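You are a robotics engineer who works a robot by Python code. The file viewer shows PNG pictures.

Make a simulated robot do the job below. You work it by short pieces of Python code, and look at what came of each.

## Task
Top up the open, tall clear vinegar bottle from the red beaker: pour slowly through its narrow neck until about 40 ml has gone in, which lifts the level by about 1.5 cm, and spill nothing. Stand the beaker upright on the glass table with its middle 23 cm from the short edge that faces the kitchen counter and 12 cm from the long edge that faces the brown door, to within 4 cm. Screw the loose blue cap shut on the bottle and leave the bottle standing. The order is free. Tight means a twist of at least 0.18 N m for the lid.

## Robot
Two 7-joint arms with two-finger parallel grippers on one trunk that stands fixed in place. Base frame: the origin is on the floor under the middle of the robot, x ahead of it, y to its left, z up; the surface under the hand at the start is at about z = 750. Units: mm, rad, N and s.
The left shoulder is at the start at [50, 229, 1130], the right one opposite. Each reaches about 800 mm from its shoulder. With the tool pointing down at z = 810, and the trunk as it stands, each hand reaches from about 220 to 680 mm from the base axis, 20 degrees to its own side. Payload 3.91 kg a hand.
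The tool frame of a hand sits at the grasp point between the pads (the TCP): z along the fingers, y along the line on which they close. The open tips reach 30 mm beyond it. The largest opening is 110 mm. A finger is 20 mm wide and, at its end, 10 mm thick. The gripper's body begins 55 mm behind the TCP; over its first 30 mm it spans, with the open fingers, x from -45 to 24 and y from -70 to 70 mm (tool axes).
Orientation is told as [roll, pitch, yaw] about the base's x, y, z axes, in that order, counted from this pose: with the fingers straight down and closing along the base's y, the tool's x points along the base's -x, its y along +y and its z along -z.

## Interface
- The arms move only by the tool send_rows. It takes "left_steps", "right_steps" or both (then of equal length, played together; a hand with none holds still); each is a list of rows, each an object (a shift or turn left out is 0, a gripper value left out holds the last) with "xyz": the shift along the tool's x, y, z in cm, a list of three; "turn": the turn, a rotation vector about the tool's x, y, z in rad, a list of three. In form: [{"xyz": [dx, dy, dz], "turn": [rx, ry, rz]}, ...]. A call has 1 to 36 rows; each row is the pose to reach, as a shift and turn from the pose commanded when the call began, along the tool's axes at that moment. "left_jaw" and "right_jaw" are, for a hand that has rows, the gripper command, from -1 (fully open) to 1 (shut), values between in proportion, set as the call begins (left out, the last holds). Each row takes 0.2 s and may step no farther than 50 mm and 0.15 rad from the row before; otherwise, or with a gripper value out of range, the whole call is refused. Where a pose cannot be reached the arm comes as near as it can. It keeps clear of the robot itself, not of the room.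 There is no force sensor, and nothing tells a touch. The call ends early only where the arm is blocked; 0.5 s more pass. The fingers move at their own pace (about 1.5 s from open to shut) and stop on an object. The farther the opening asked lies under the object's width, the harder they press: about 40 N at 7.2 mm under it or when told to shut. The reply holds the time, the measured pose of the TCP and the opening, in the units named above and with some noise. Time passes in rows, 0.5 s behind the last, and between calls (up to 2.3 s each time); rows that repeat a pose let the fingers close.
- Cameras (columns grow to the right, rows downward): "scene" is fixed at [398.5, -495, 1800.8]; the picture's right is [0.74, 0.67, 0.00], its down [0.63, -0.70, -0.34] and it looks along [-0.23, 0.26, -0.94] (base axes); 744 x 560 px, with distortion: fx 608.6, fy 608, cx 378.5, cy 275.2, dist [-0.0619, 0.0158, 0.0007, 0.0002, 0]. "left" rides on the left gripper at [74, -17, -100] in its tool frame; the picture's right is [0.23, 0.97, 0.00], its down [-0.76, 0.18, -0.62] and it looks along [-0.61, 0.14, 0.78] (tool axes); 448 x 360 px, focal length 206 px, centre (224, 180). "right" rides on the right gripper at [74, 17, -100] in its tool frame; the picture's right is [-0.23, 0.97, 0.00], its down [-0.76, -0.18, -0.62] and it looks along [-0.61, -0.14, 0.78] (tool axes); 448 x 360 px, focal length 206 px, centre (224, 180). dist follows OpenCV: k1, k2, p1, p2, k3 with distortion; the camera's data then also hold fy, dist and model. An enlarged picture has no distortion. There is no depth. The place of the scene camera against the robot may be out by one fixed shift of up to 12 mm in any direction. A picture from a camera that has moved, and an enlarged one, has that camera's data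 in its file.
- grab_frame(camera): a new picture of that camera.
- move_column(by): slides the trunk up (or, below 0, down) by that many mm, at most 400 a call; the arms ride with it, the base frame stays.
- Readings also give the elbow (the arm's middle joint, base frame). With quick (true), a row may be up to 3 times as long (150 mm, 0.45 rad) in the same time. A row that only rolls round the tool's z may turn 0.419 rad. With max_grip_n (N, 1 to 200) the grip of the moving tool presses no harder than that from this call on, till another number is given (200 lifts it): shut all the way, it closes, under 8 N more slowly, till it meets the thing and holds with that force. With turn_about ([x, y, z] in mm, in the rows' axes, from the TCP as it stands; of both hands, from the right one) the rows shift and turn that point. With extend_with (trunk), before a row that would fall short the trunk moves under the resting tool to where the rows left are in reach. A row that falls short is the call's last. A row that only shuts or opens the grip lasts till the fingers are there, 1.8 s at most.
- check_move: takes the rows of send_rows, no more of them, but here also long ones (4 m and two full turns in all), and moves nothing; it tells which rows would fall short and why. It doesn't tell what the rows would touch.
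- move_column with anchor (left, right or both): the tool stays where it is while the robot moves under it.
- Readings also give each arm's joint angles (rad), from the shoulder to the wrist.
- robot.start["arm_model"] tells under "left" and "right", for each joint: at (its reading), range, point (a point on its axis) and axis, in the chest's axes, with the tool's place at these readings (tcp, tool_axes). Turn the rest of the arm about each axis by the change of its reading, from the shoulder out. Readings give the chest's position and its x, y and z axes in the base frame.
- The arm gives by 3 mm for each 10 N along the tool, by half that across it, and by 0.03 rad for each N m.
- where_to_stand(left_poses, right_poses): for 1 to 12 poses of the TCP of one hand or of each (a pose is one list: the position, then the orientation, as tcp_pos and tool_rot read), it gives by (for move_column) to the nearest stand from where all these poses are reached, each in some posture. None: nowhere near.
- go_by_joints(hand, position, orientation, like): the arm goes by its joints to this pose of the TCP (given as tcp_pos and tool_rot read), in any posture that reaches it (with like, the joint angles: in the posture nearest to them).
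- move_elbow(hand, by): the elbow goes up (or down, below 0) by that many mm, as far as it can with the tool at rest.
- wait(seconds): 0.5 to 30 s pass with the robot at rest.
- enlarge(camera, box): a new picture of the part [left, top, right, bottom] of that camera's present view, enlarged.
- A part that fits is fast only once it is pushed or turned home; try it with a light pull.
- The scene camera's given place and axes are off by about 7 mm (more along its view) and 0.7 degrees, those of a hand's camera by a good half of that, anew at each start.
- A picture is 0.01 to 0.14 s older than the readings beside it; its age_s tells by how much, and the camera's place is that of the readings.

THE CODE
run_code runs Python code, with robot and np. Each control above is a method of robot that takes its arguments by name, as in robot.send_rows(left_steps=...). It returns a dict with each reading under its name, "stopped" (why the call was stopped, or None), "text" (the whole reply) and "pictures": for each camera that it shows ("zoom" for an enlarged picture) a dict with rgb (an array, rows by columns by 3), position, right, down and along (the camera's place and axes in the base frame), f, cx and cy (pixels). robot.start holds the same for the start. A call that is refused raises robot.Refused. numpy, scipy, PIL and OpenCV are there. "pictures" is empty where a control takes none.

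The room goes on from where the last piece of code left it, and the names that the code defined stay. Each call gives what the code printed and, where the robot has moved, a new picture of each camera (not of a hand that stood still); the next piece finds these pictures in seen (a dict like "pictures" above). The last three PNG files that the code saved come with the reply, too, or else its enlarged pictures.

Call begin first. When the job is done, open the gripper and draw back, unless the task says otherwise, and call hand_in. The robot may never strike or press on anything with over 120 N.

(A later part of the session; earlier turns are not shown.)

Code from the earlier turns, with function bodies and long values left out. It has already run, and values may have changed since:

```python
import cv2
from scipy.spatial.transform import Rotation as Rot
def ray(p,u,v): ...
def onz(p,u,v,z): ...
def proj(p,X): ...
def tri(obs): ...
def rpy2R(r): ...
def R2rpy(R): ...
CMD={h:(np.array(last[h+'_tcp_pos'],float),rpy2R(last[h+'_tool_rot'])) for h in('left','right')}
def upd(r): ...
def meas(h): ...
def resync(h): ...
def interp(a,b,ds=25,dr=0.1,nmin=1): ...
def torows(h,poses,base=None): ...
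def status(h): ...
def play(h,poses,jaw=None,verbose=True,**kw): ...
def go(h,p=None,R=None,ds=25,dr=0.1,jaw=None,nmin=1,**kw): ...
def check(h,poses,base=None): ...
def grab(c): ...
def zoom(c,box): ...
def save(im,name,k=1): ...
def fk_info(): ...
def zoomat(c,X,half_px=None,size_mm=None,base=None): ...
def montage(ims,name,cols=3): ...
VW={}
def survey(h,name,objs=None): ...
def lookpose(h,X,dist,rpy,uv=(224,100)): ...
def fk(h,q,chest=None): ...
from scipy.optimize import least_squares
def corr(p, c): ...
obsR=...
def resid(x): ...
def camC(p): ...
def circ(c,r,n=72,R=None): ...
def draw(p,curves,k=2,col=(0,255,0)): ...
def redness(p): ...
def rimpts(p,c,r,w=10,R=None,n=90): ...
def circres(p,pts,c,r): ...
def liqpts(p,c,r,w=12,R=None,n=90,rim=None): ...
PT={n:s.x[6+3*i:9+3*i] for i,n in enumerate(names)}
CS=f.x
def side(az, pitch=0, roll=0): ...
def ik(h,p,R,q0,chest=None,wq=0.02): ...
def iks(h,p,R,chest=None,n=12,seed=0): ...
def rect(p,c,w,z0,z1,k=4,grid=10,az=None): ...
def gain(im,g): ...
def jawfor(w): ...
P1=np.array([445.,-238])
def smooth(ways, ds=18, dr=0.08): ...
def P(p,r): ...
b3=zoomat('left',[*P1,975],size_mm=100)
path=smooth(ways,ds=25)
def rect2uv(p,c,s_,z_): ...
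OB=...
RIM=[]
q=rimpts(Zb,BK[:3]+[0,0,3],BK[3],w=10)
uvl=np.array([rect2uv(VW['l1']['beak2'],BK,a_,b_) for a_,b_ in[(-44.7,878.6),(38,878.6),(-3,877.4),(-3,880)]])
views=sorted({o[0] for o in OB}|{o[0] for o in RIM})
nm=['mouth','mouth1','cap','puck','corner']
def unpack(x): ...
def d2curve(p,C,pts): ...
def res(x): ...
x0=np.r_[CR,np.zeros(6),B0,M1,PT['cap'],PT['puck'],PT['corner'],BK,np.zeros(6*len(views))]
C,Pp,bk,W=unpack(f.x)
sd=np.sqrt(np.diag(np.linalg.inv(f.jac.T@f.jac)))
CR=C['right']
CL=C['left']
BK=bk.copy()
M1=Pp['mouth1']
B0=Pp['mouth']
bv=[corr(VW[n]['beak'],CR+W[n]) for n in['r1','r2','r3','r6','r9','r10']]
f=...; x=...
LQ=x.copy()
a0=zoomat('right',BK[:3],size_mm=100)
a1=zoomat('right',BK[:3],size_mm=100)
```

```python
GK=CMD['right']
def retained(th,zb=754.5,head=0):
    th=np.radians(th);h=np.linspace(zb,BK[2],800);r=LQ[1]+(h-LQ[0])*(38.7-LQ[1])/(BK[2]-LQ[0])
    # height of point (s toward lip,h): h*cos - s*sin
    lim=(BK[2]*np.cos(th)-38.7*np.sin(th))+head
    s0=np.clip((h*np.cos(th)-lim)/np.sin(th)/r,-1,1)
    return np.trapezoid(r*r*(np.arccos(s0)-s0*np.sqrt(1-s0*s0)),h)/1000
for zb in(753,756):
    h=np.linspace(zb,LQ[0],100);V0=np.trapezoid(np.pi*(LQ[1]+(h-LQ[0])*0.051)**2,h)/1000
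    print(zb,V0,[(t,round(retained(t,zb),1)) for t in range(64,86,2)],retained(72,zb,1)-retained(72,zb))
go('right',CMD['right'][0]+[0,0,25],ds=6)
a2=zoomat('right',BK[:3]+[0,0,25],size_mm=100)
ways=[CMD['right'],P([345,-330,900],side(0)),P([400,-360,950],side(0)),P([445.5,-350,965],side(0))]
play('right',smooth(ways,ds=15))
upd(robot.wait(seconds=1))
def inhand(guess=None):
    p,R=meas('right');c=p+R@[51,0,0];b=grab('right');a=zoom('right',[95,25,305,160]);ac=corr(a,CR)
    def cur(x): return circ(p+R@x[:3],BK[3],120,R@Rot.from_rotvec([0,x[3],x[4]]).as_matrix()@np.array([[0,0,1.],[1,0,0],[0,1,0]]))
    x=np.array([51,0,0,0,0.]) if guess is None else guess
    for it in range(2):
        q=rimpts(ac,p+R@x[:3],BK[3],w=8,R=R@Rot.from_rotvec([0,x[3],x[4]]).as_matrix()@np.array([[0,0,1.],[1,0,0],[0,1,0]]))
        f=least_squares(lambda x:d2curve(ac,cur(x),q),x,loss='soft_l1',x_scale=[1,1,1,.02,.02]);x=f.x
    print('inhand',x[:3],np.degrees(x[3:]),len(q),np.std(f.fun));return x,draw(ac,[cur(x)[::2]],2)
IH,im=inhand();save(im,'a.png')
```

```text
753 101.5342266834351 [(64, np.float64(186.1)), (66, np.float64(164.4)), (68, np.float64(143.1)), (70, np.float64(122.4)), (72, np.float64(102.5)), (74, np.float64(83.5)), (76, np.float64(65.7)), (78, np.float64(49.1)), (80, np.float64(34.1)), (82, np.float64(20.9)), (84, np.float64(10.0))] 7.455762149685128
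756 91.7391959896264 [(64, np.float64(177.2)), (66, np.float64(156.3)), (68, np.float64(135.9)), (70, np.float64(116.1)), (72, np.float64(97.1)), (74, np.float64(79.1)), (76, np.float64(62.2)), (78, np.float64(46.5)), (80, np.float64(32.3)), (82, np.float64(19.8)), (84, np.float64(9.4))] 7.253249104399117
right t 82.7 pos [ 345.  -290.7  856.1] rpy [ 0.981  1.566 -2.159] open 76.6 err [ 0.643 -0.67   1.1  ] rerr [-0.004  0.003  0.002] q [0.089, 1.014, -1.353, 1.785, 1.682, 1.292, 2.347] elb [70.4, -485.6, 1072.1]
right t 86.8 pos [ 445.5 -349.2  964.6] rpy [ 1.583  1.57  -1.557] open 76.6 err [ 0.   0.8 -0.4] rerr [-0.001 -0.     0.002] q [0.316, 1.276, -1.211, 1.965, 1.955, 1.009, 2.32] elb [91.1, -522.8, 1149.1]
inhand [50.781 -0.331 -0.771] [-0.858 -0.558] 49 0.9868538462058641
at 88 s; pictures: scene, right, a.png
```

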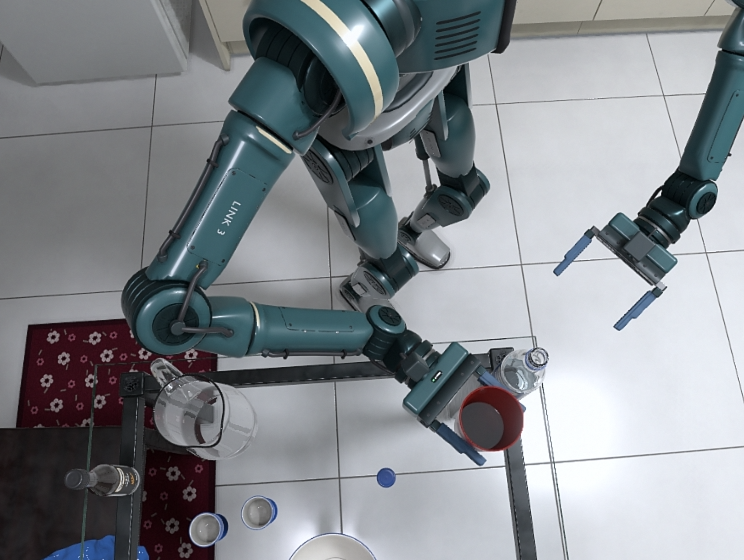

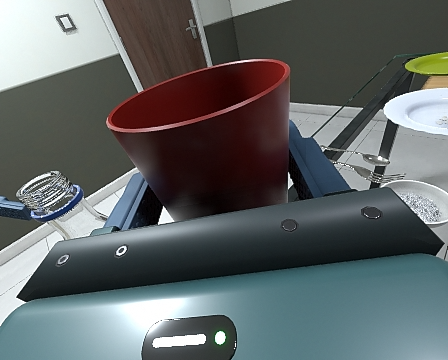

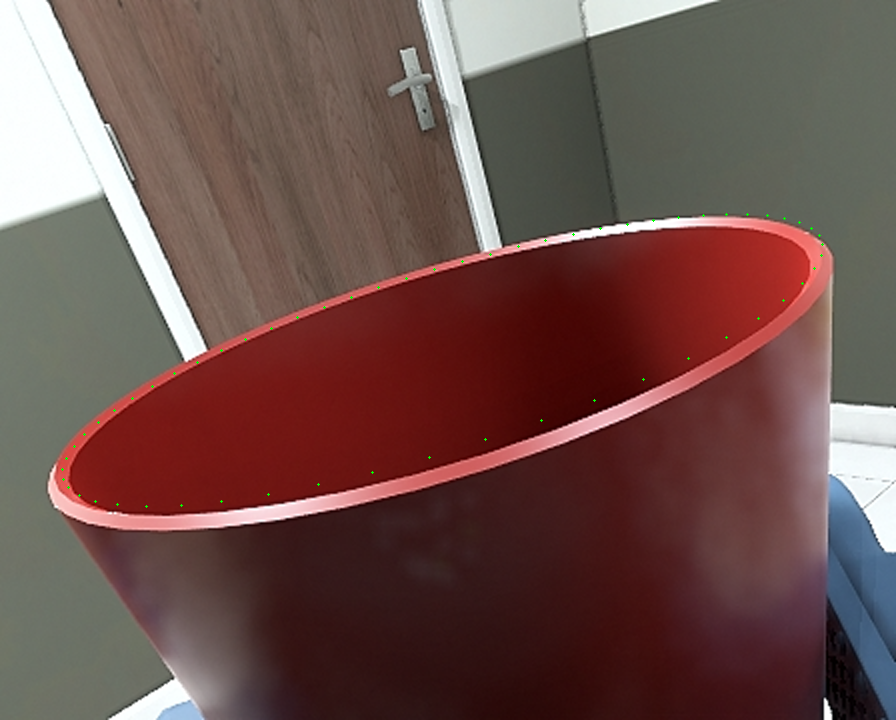

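```python
LIP=np.array([51,-40.7,0.])
def lip_pose(L,th,az=0):
    R=side(az,0,-th);return (np.array(L,float)-R@LIP,R)
def levelpic(k=8):
    a=zoomat('left',[*M1[:2],850],size_mm=75);return a,gain(rect(corr(a,CL),M1,38,820,880,k,grid=5),.7)
LV0,im0=levelpic()
Lc=CMD['right'][0]+CMD['right'][1]@LIP
L1=np.array([M1[0],M1[1]-22,M1[2]+17])
n=36;t=(1-np.cos(np.pi*np.arange(1,n+1)/n))/2
path=[lip_pose(Lc+(L1-Lc)*u,62*u) for u in t]
print(check('right',path+[lip_pose(M1+[0,-4,7],th) for th in()]))
play('right',path);upd(robot.wait(seconds=1.5))
def lippics():
    l=corr(zoomat('left',M1+[0,0,8],size_mm=70),CL);r=corr(zoomat('right',M1+[0,-3,5],size_mm=70),CR)
    return l,r,[gain(rect(l,M1,35,960,1020,8),.7),rect(r,M1,35,960,1020,8,az=0)]
l,r,ims=lippics();montage([im0]+ims,'a.png')
```

```text
every row is in reach
right t 95.3 pos [ 445.6 -322.4 1011.9] rpy [ 1.573  0.492 -1.572] open 76.6 err [ 0.091  0.167 -1.405] rerr [ 0.003 -0.002 -0.002] q [0.391, 1.316, -1.211, 2.14, 2.11, 1.035, 1.066] elb [91.2, -523.8, 1162.8]
at 97 s; pictures: scene, right, a.png
```

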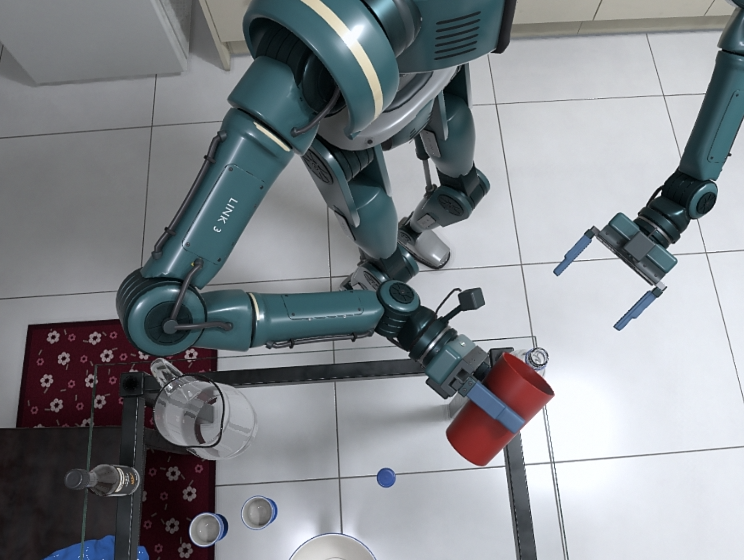

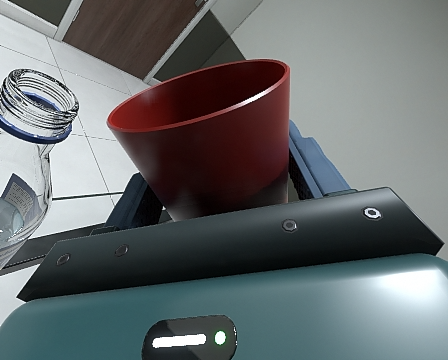

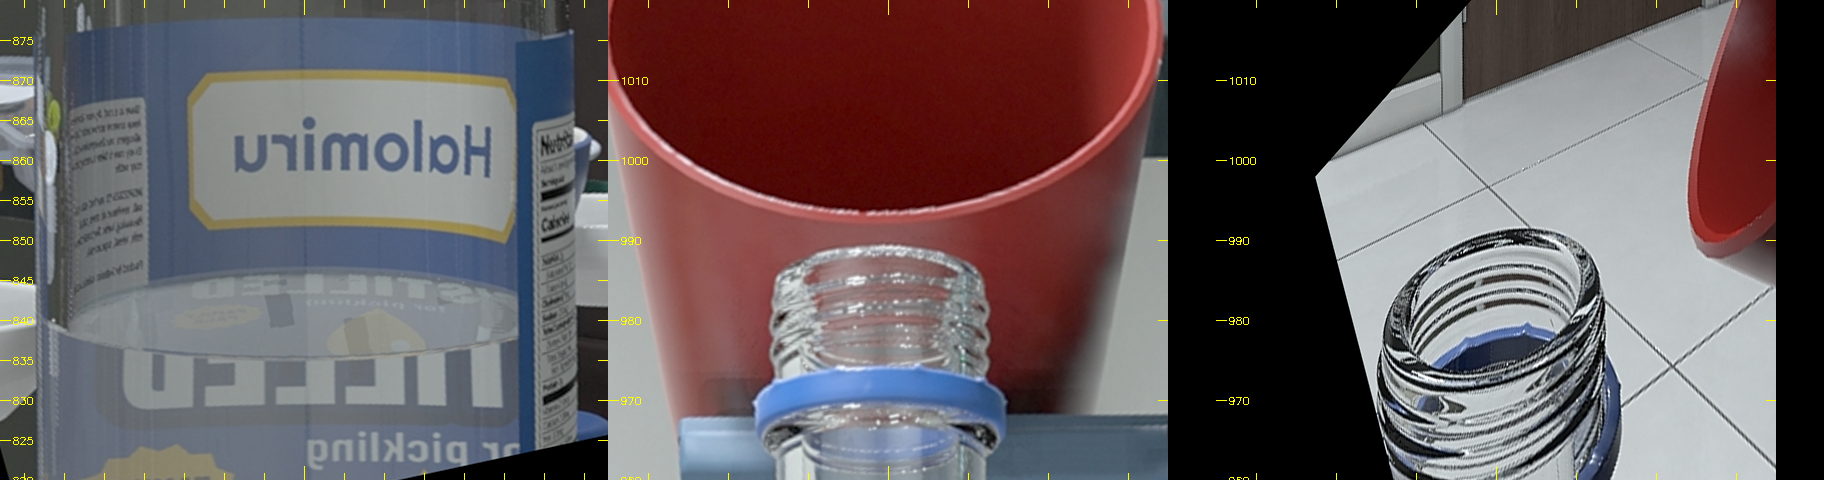

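```python
L2=M1+[0,-4,9]
n=16;t=(1-np.cos(np.pi*np.arange(1,n+1)/n))/2
play('right',[lip_pose(L1+(L2-L1)*u,62+4*u) for u in t]);upd(robot.wait(seconds=1.5))
l,r,ims=lippics()
sc=corr(zoomat('scene',M1,size_mm=100),CS)
p,R=meas('right');lipm=p+R@LIP;print(lipm-M1)
montage(ims+[draw(r,[circ(M1,13),circ(M1,10.7),[lipm],[np.r_[lipm[:2],M1[2]]]],1),cv2.resize(draw(sc,[circ(M1,13),[lipm]],1),(560,420))],'a.png',2)
```

```text
right t 100.5 pos [ 446.4 -302.7 1011.1] rpy [ 1.569  0.414 -1.573] open 76.6 err [0.891 0.874 1.35 ] rerr [-0.005  0.002 -0.001] q [0.438, 1.267, -1.26, 2.155, 2.14, 1.068, 0.925] elb [102.1, -516.1, 1151.4]
[ 0.857 -3.107  9.842]
at 102 s; pictures: scene, right, a.png
```

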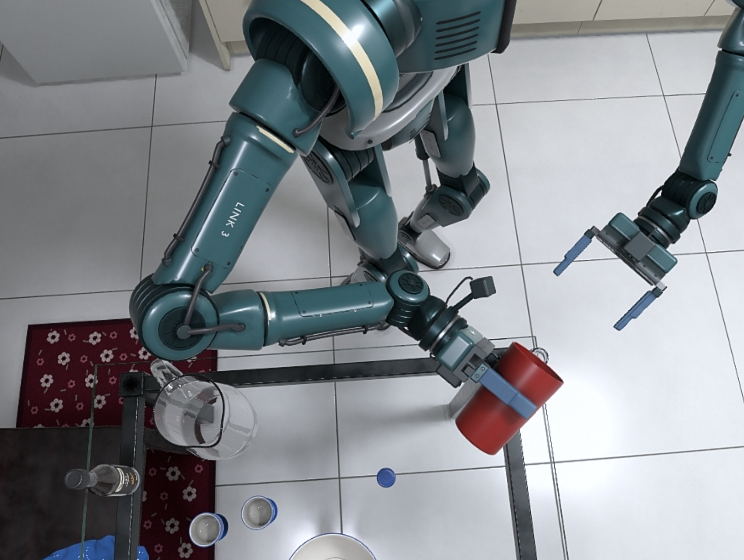

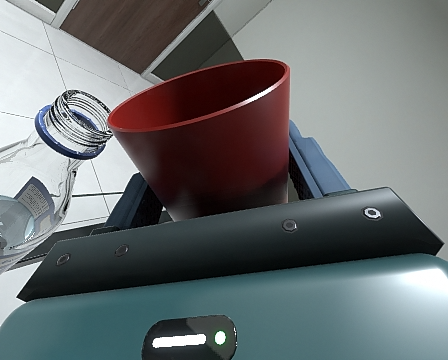

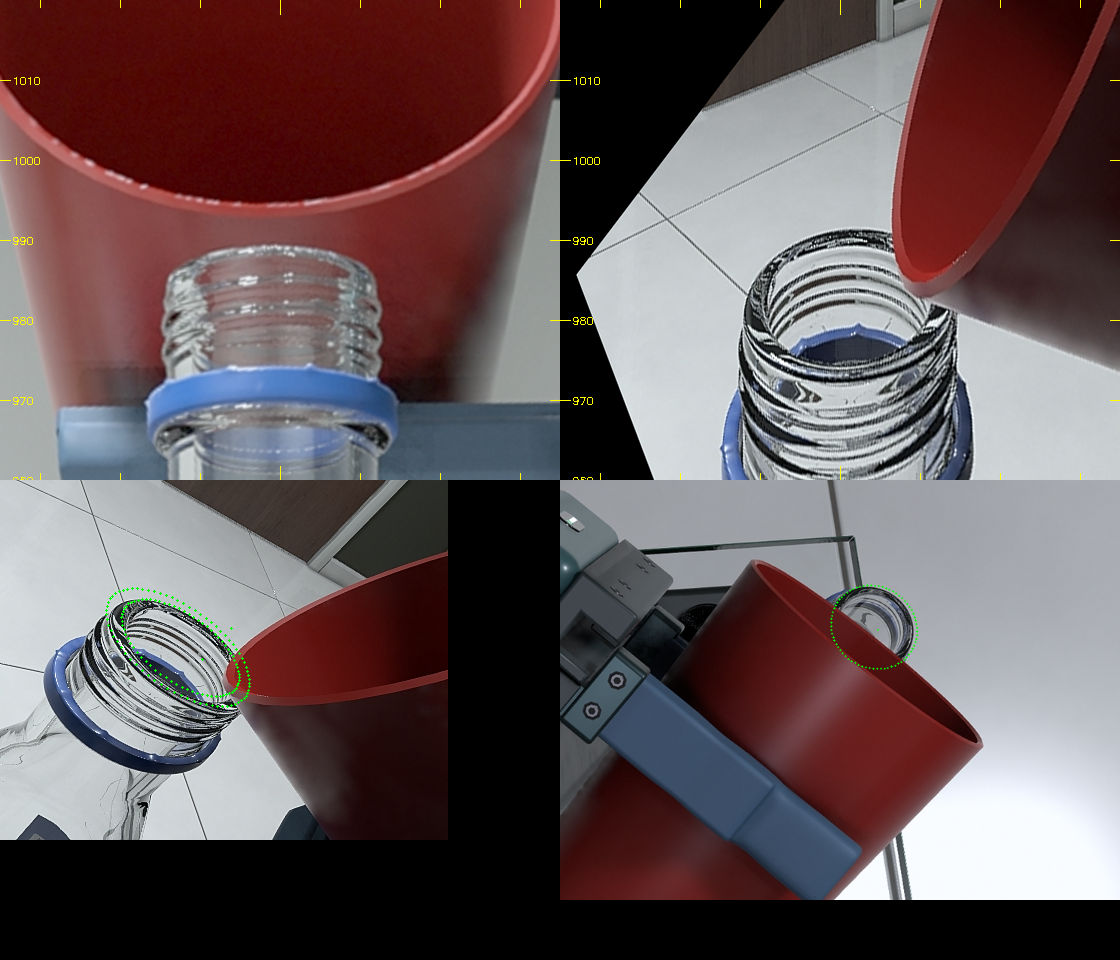

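```python
L3=M1+[0,-3.3,6]
TH=66.;LC=L2.copy()
def tilt(th,rate=1.0,L=None):
    global TH,LC
    L=LC if L is None else np.array(L,float)
    n=int(max(1,np.ceil(abs(th-TH)/rate/0.2),np.ceil(np.linalg.norm(L-LC)/0.6)))
    play('right',[lip_pose(LC+(L-LC)*u,TH+(th-TH)*u) for u in np.arange(1,n+1)/n],verbose=False);TH=th;LC=L
def rpic():
    r=corr(zoom('right',[45,70,157,160]),CR);return r
def lab(im,t):
    im=np.ascontiguousarray(im['rgb'] if isinstance(im,dict) else im).copy();cv2.putText(im,t,(40,18),0,0.55,(0,255,0),1);return im
ims=[]
tilt(68,1,L3);ims.append(lab(rpic(),'68'))
for th in(69,70,70.5,71):
    tilt(th,0.6);ims.append(lab(rpic(),str(th)))
ims.append(gain(rect(corr(zoomat('left',M1+[0,0,0],size_mm=70),CL),M1,28,960,1005,8),.7))
montage(ims,'a.png');status('right')
```

```text
right t 111.6 pos [ 445.8 -300.  1010.9] rpy [ 1.57   0.327 -1.573] open 76.6 err [ 0.291  1.201 -1.291] rerr [-0.005  0.001 -0.002] q [0.438, 1.262, -1.262, 2.161, 2.142, 1.075, 0.831] elb [105.3, -518.3, 1149.3]
at 112 s; pictures: scene, right, a.png
```

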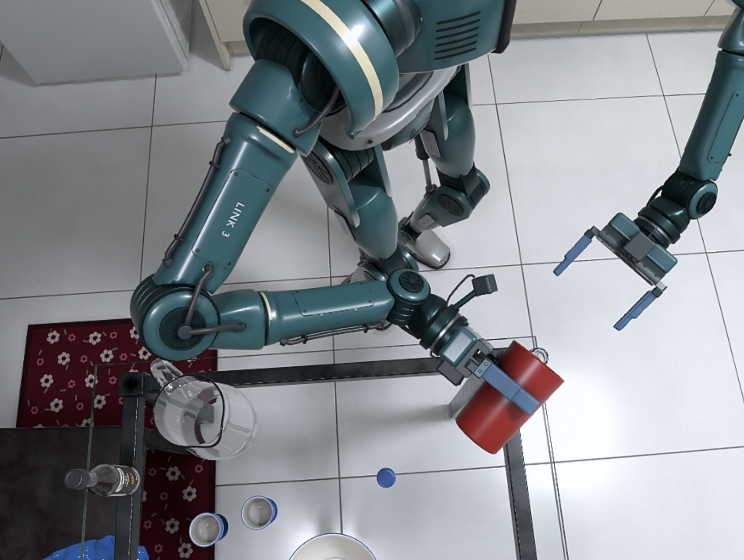

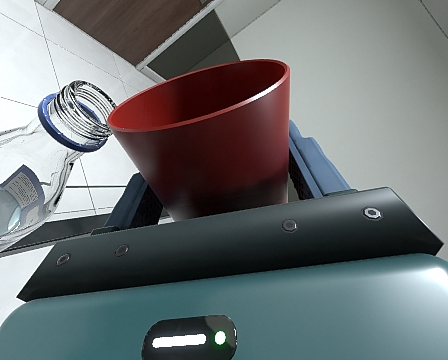

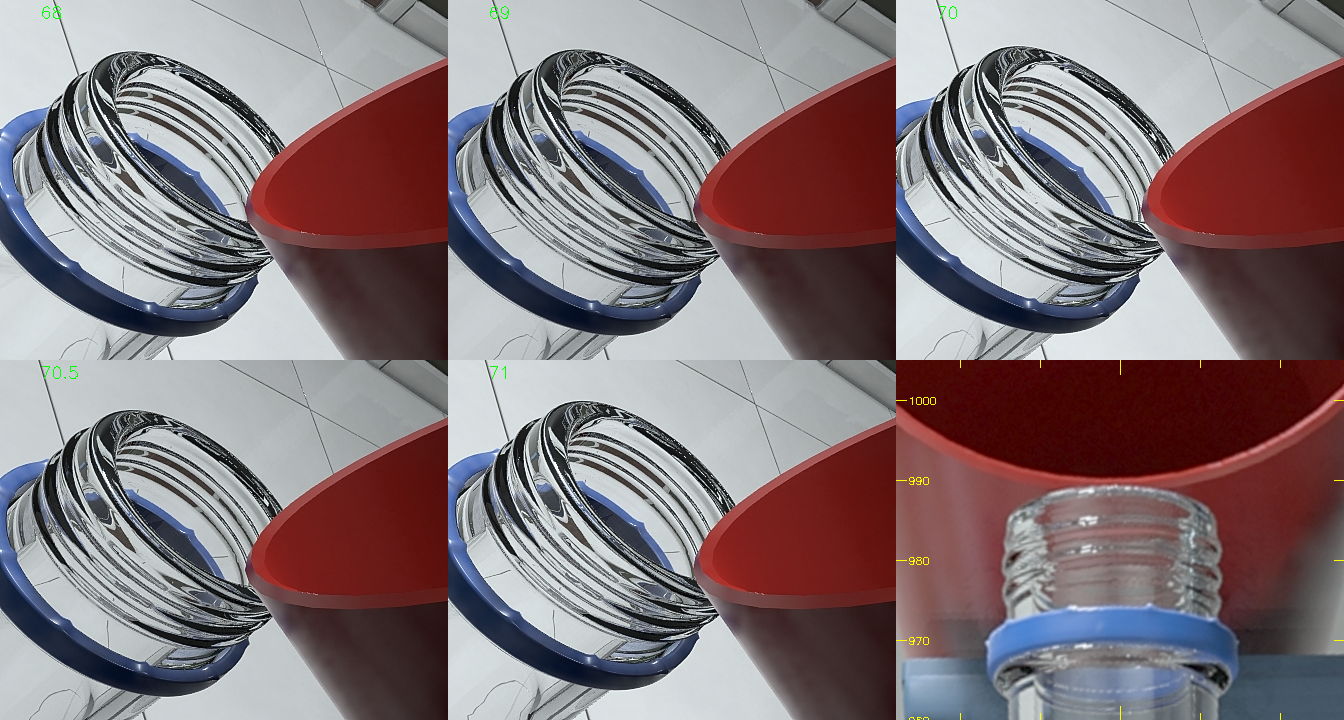

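```python
ims=[]
for th in(71.5,72,72.5):
    tilt(th,0.5,M1+[-0.7,-3.3,6]);ims.append(lab(rpic(),str(th)))
ims.append(gain(rect(corr(zoomat('left',M1+[0,0,0],size_mm=70),CL),M1,28,960,1005,8),.7))
a,im=levelpic(6);ims.append(im)
montage(ims,'a.png');status('right')
```

```text
right t 116.5 pos [ 445.5 -300.4 1012.6] rpy [ 1.567  0.307 -1.573] open 76.6 err [ 0.691  0.207 -1.192] rerr [ 0.002  0.004 -0.001] q [0.44, 1.265, -1.262, 2.166, 2.149, 1.073, 0.805] elb [104.9, -519.6, 1150.5]
at 117 s; pictures: scene, a.png
```

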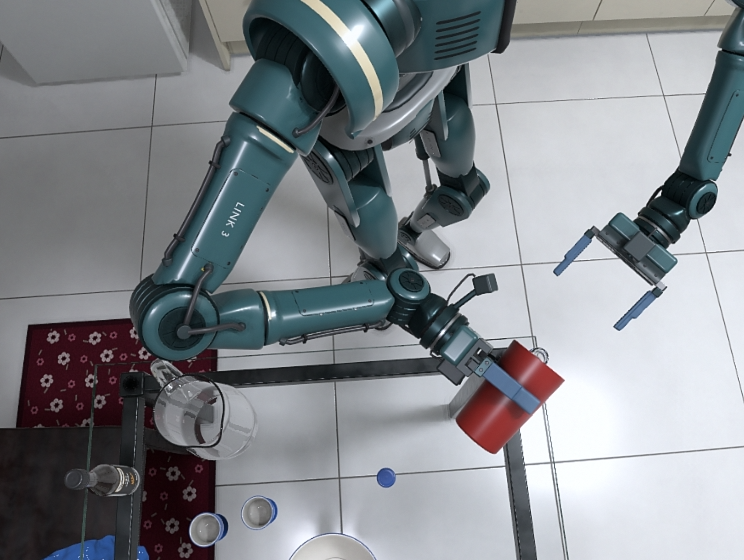

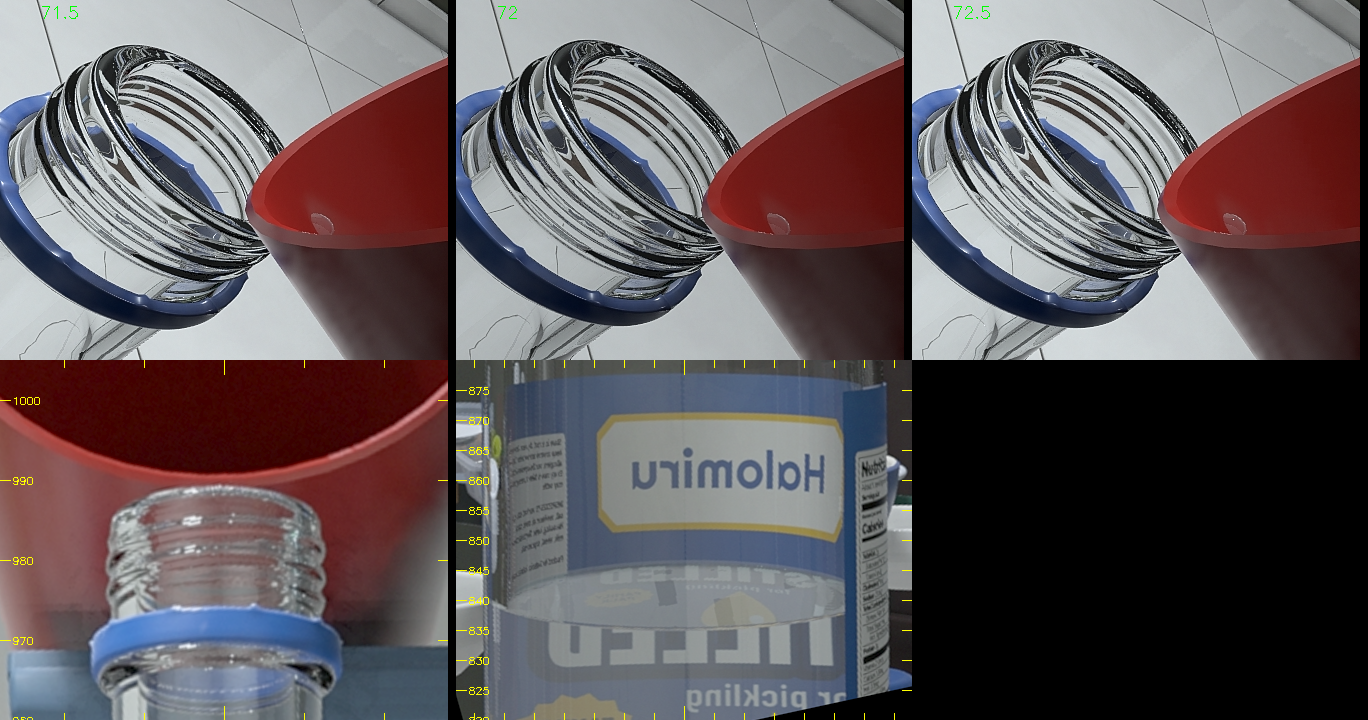

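```python
def lpic(): return gain(rect(corr(zoomat('left',M1+[0,0,-5],size_mm=70),CL),M1,28,955,1000,8),.7)
ims=[]
for th in(73,73.5):
    tilt(th,0.5);ims.append(lab(rpic(),str(th)));ims.append(lpic())
upd(robot.wait(seconds=1));ims.append(lab(rpic(),'later'))
a,im=levelpic(6);ims.append(im)
montage(ims,'a.png');status('right')
```

```text
right t 121.8 pos [ 443.7 -298.6 1014. ] rpy [ 1.572  0.293 -1.572] open 76.6 err [-1.109  1.588 -0.851] rerr [ 0.005 -0.001 -0.002] q [0.438, 1.265, -1.262, 2.173, 2.145, 1.08, 0.787] elb [104.0, -519.6, 1151.4]
at 122 s; pictures: scene, a.png
```

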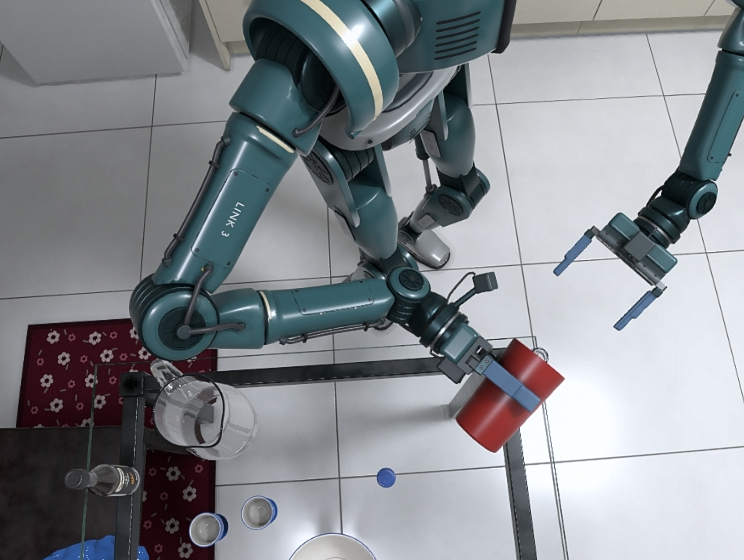

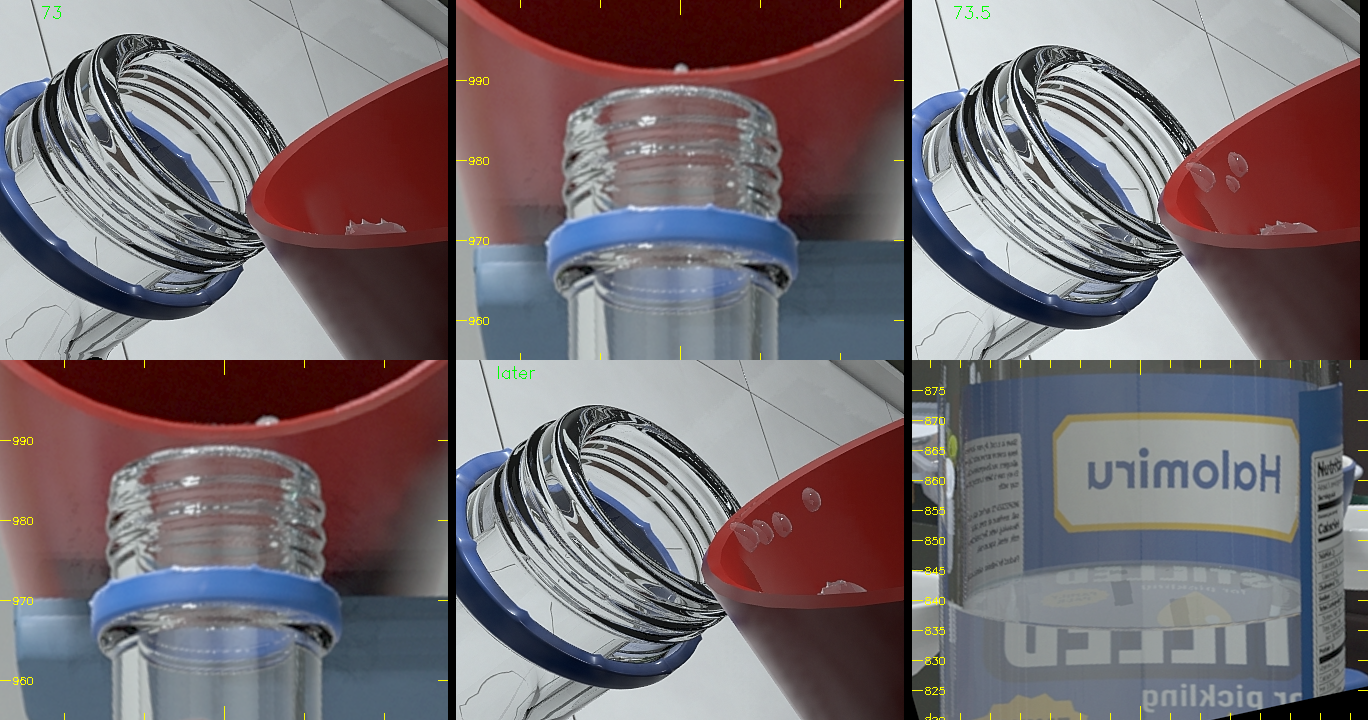

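```python
ac=corr(a0,CR);u,v=proj(ac,BK[:3]+[0,40.7,0]);lipxy=np.array([(u-ac['cx'])/ac['f'],(v-ac['cy'])/ac['f']]);print(lipxy*205.9+[224,180])
def ringfit(r):
    # fit blue ring silhouette offset (y,z) at fixed x
    I=r['rgb'].astype(float);m=((I[...,2]-I[...,0])>25)
    return m
r=rpic();uvl=lipxy*r['f']+[r['cx'],r['cy']]
o,d_=ray(r,*uvl);Lp=o+d_*(M1[0]-o[0])/d_[0];print('lip',Lp-M1)
im=rect(r,M1,25,965,1005,16,grid=5,az=0)
cv2.circle(im,(int((25-(Lp[1]-M1[1]))*16),int((1005-Lp[2])*16)),3,(0,255,0),-1)
montage([im,draw(r,[circ(M1,12.7),circ(M1,10.7),[Lp]],2)],'a.png')
```

```text
[113.43  109.167]
lip [ 0.    -4.147  2.791]
at 125 s; pictures: a.png
```

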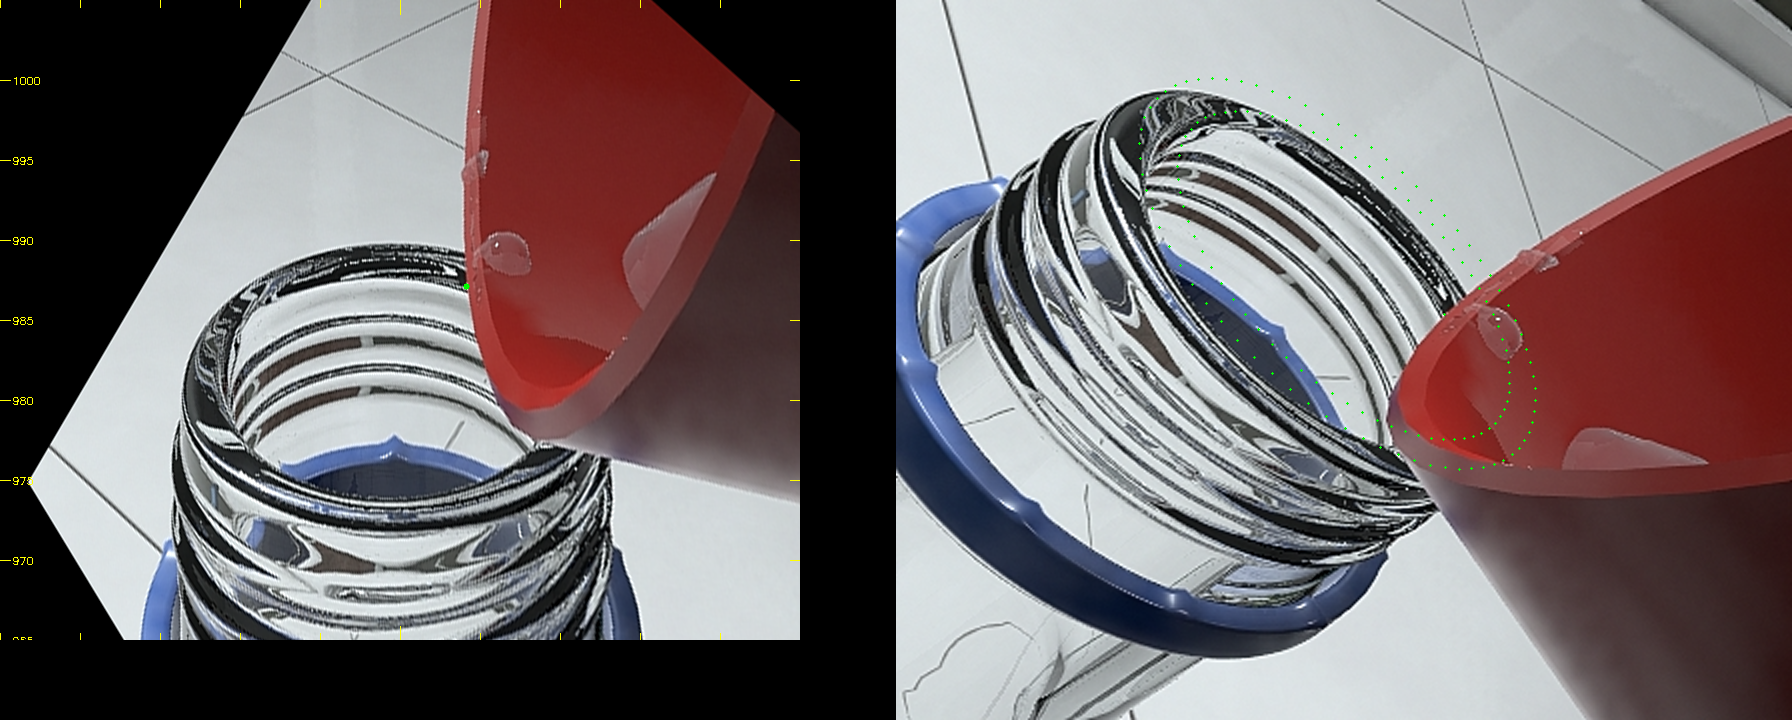

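```python
ims=[]
tilt(74,0.5,M1+[-0.3,-1.8,5.5]);ims.append(lab(rpic(),'74'));ims.append(lpic())
tilt(74.5,0.5);ims.append(lab(rpic(),'74.5'));ims.append(lpic())
ims.append(lab(rpic(),'later'))
a,im=levelpic(6);ims.append(im)
montage(ims,'a.png');status('right')
```

```text
right t 130.2 pos [ 444.8 -298.2 1014.5] rpy [ 1.571  0.27  -1.572] open 76.6 err [-0.409  0.051 -0.903] rerr [-0.001 -0.    -0.001] q [0.442, 1.264, -1.26, 2.175, 2.152, 1.08, 0.757] elb [104.1, -520.2, 1155.0]
at 131 s; pictures: scene, a.png
```

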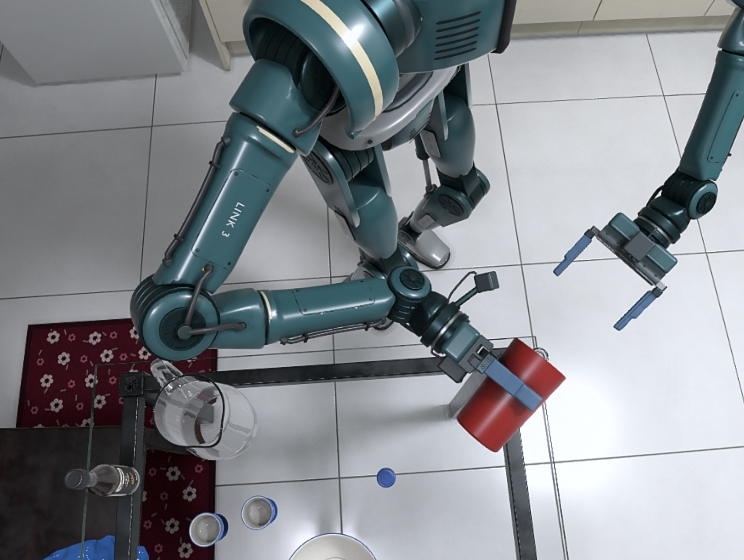

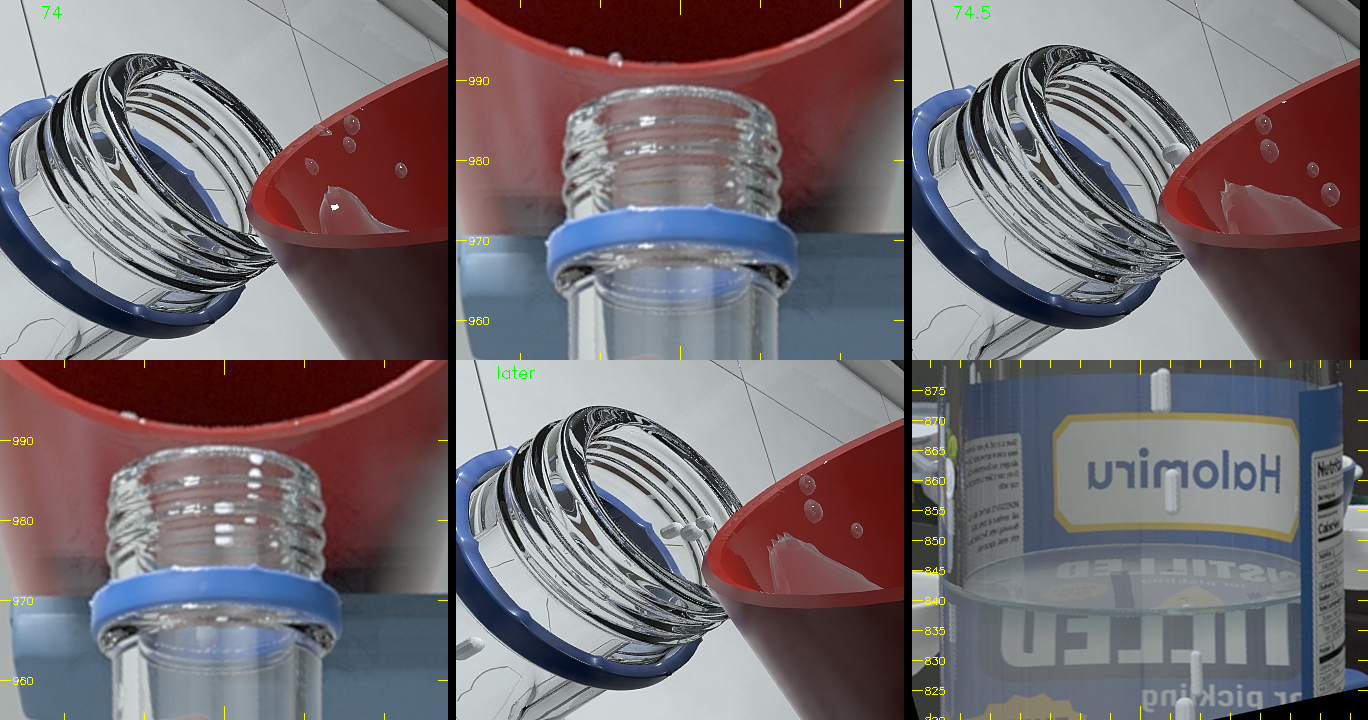

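```python
upd(robot.wait(seconds=1))
LV1,im=levelpic(12)
im0=gain(rect(corr(LV0,CL),M1,38,820,880,12,grid=5),.7)
montage([im0,im],'a.png',2)
print(corr(LV0,CL)['position'],corr(LV1,CL)['position'])
montage([lab(rpic(),'now'),lpic()],'b.png')
```

```text
[447.662  46.849 892.386] [447.662  46.849 892.386]
at 132 s; pictures: scene, a.png, b.png
```

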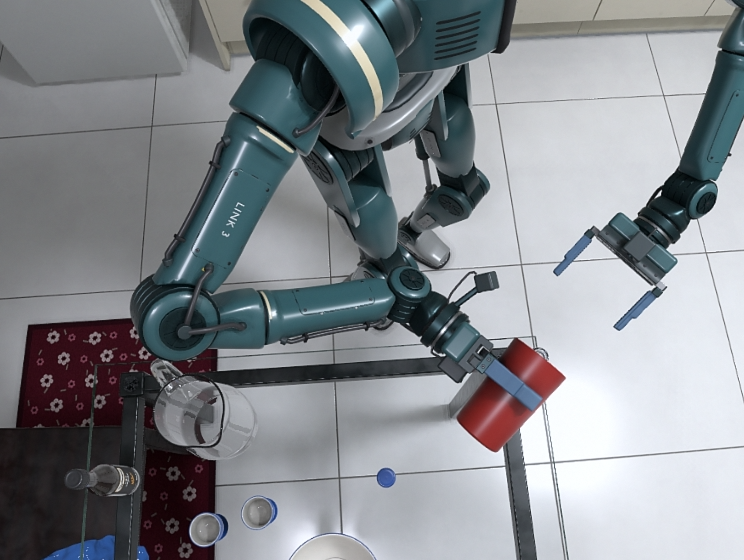

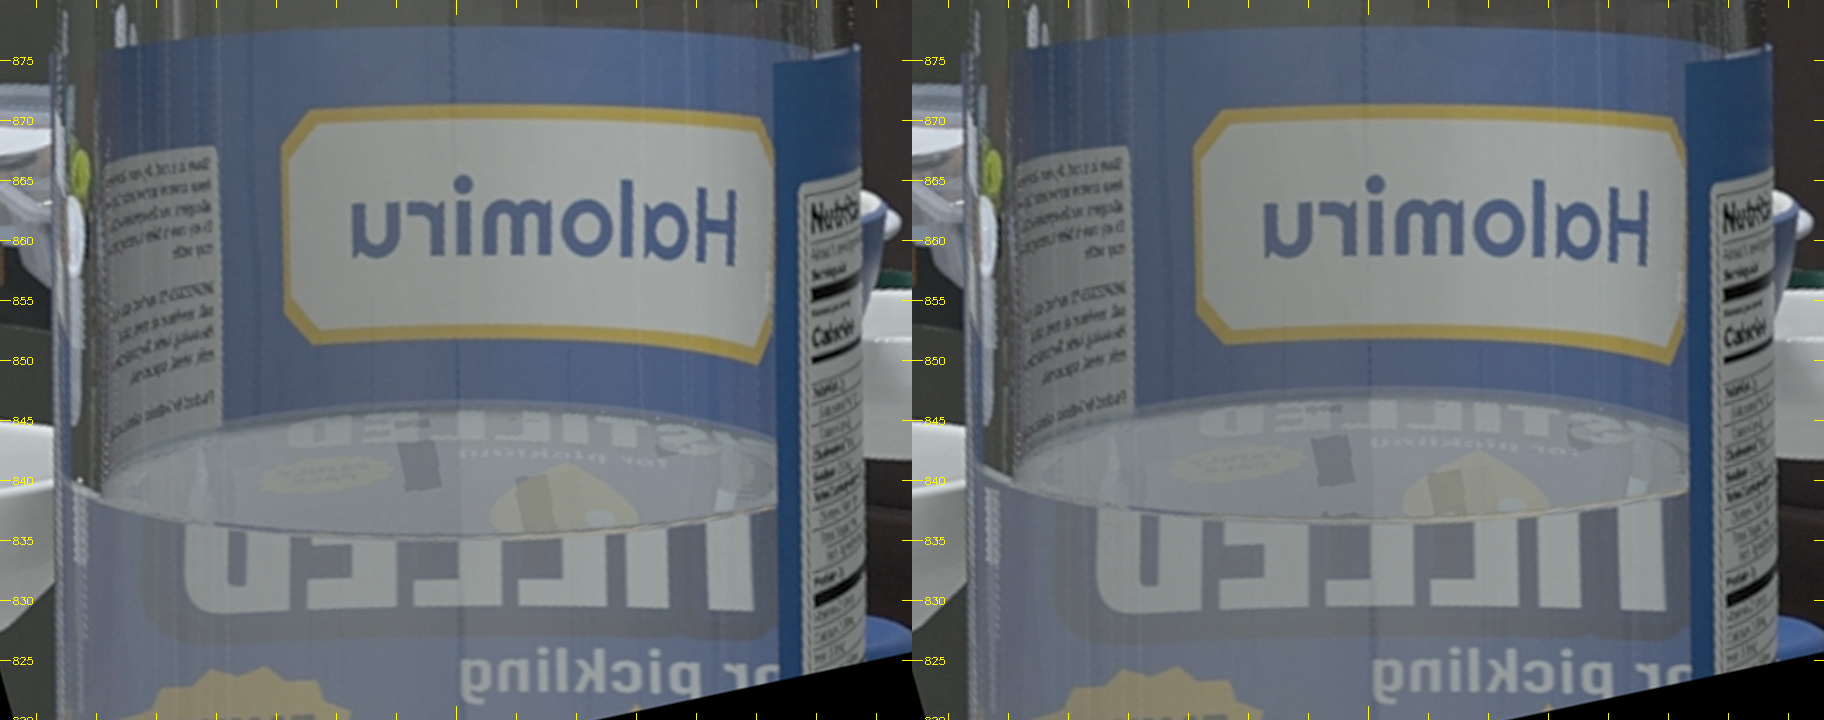

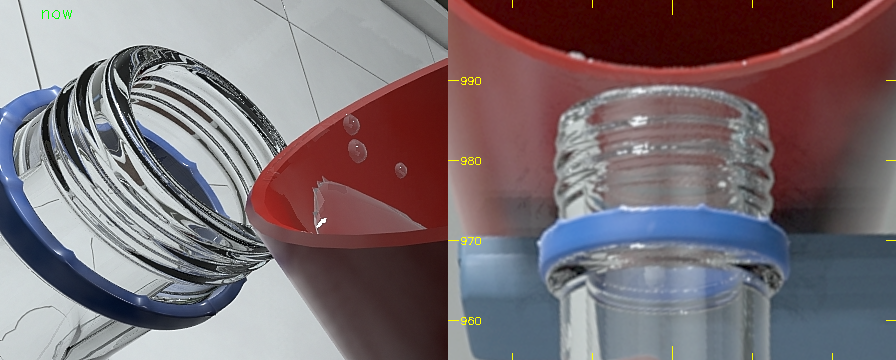

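```python
ims=[]
tilt(75.25,0.25,M1+[0.2,-1.8,5.0]);ims.append(lab(rpic(),'75.25'));ims.append(lpic())
ims.append(gain(rect(corr(zoomat('left',M1+[0,0,-110],size_mm=270),CL),M1,80,740,1010,1.33,grid=20),.7))
tilt(76,0.25);ims.append(lab(rpic(),'76'));ims.append(lpic())
ims.append(gain(rect(corr(zoomat('left',M1+[0,0,-110],size_mm=270),CL),M1,80,740,1010,1.33,grid=20),.7))
upd(robot.wait(seconds=3))
montage(ims,'a.png');status('right')
LV2,im=levelpic(12);save(im,'b.png')
```

```text
right t 142.7 pos [ 445.7 -296.  1015.9] rpy [ 1.571  0.248 -1.575] open 76.6 err [-0.009  1.56  -0.565] rerr [ 0.004 -0.    -0.004] q [0.445, 1.26, -1.258, 2.178, 2.161, 1.08, 0.724] elb [103.9, -517.8, 1149.0]
at 143 s; pictures: scene, a.png, b.png
```

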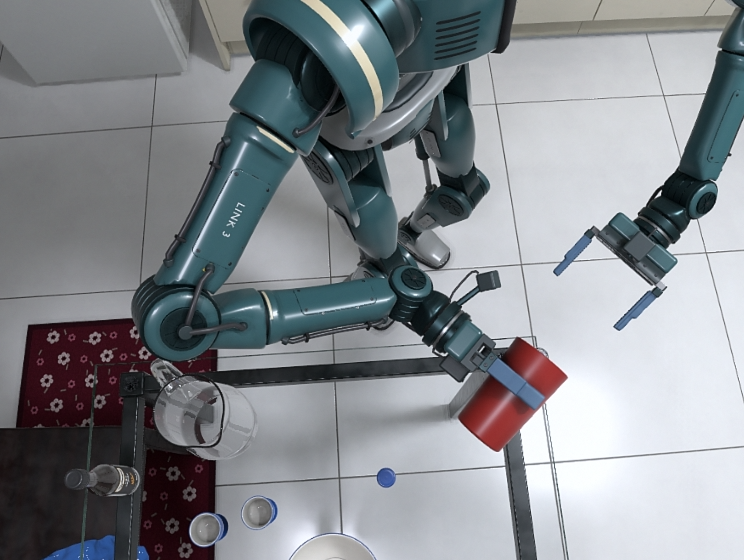

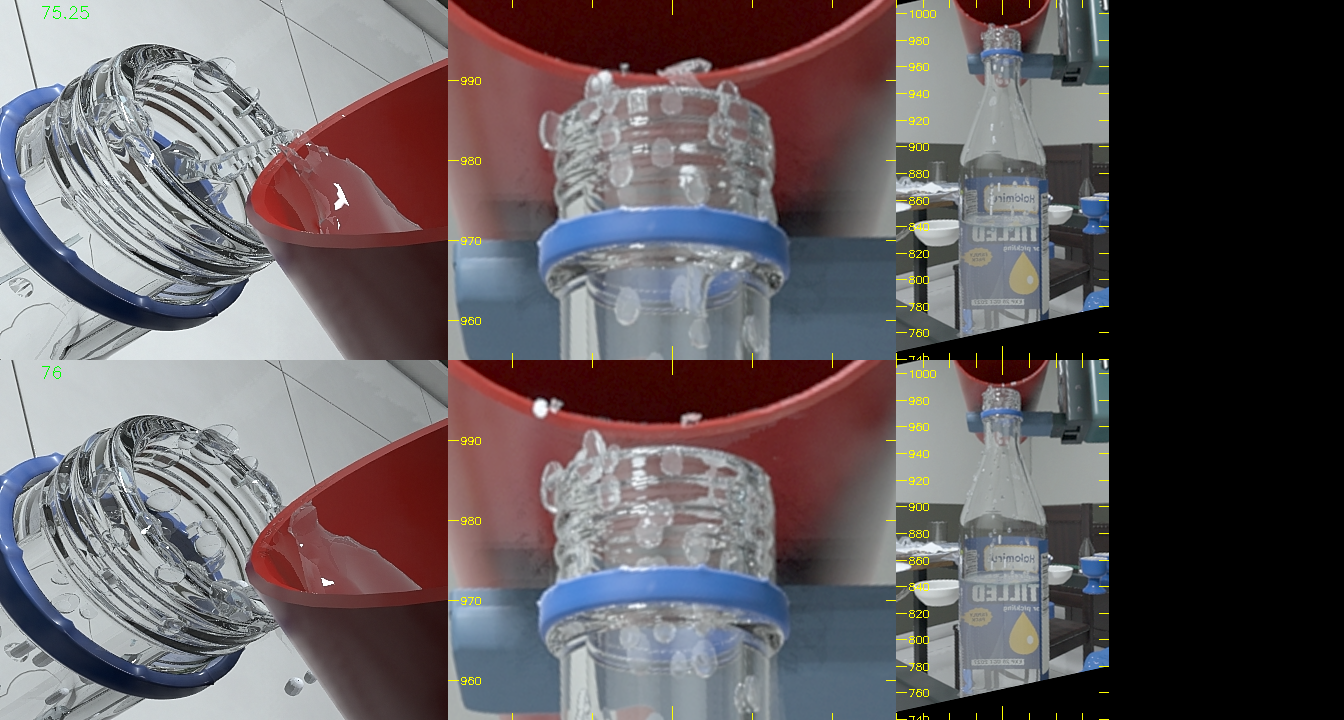

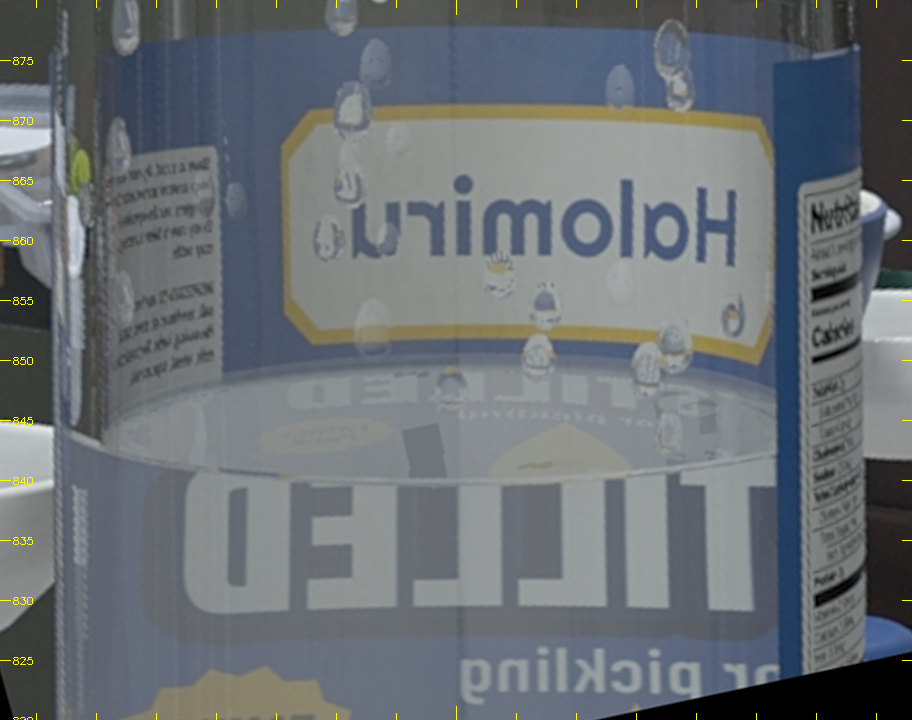

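```python
a=zoomat('left',M1+[0,0,-40],size_mm=110);b=zoomat('left',[*M1[:2],770],size_mm=110);c=zoomat('right',M1+[0,0,-60],size_mm=130)
sc=zoomat('scene',[*M1[:2],760],size_mm=200)
montage([gain(rect(corr(a,CL),M1,50,890,1000,6),.7),gain(b['rgb'][::-1,::-1],.7),sc,cv2.resize(c['rgb'],None,fx=1.6,fy=1.6)],'a.png',2)
montage([lab(rpic(),'now'),lpic(),levelpic(6)[1]],'b.png')
```

```text
at 143 s; pictures: a.png, b.png
```

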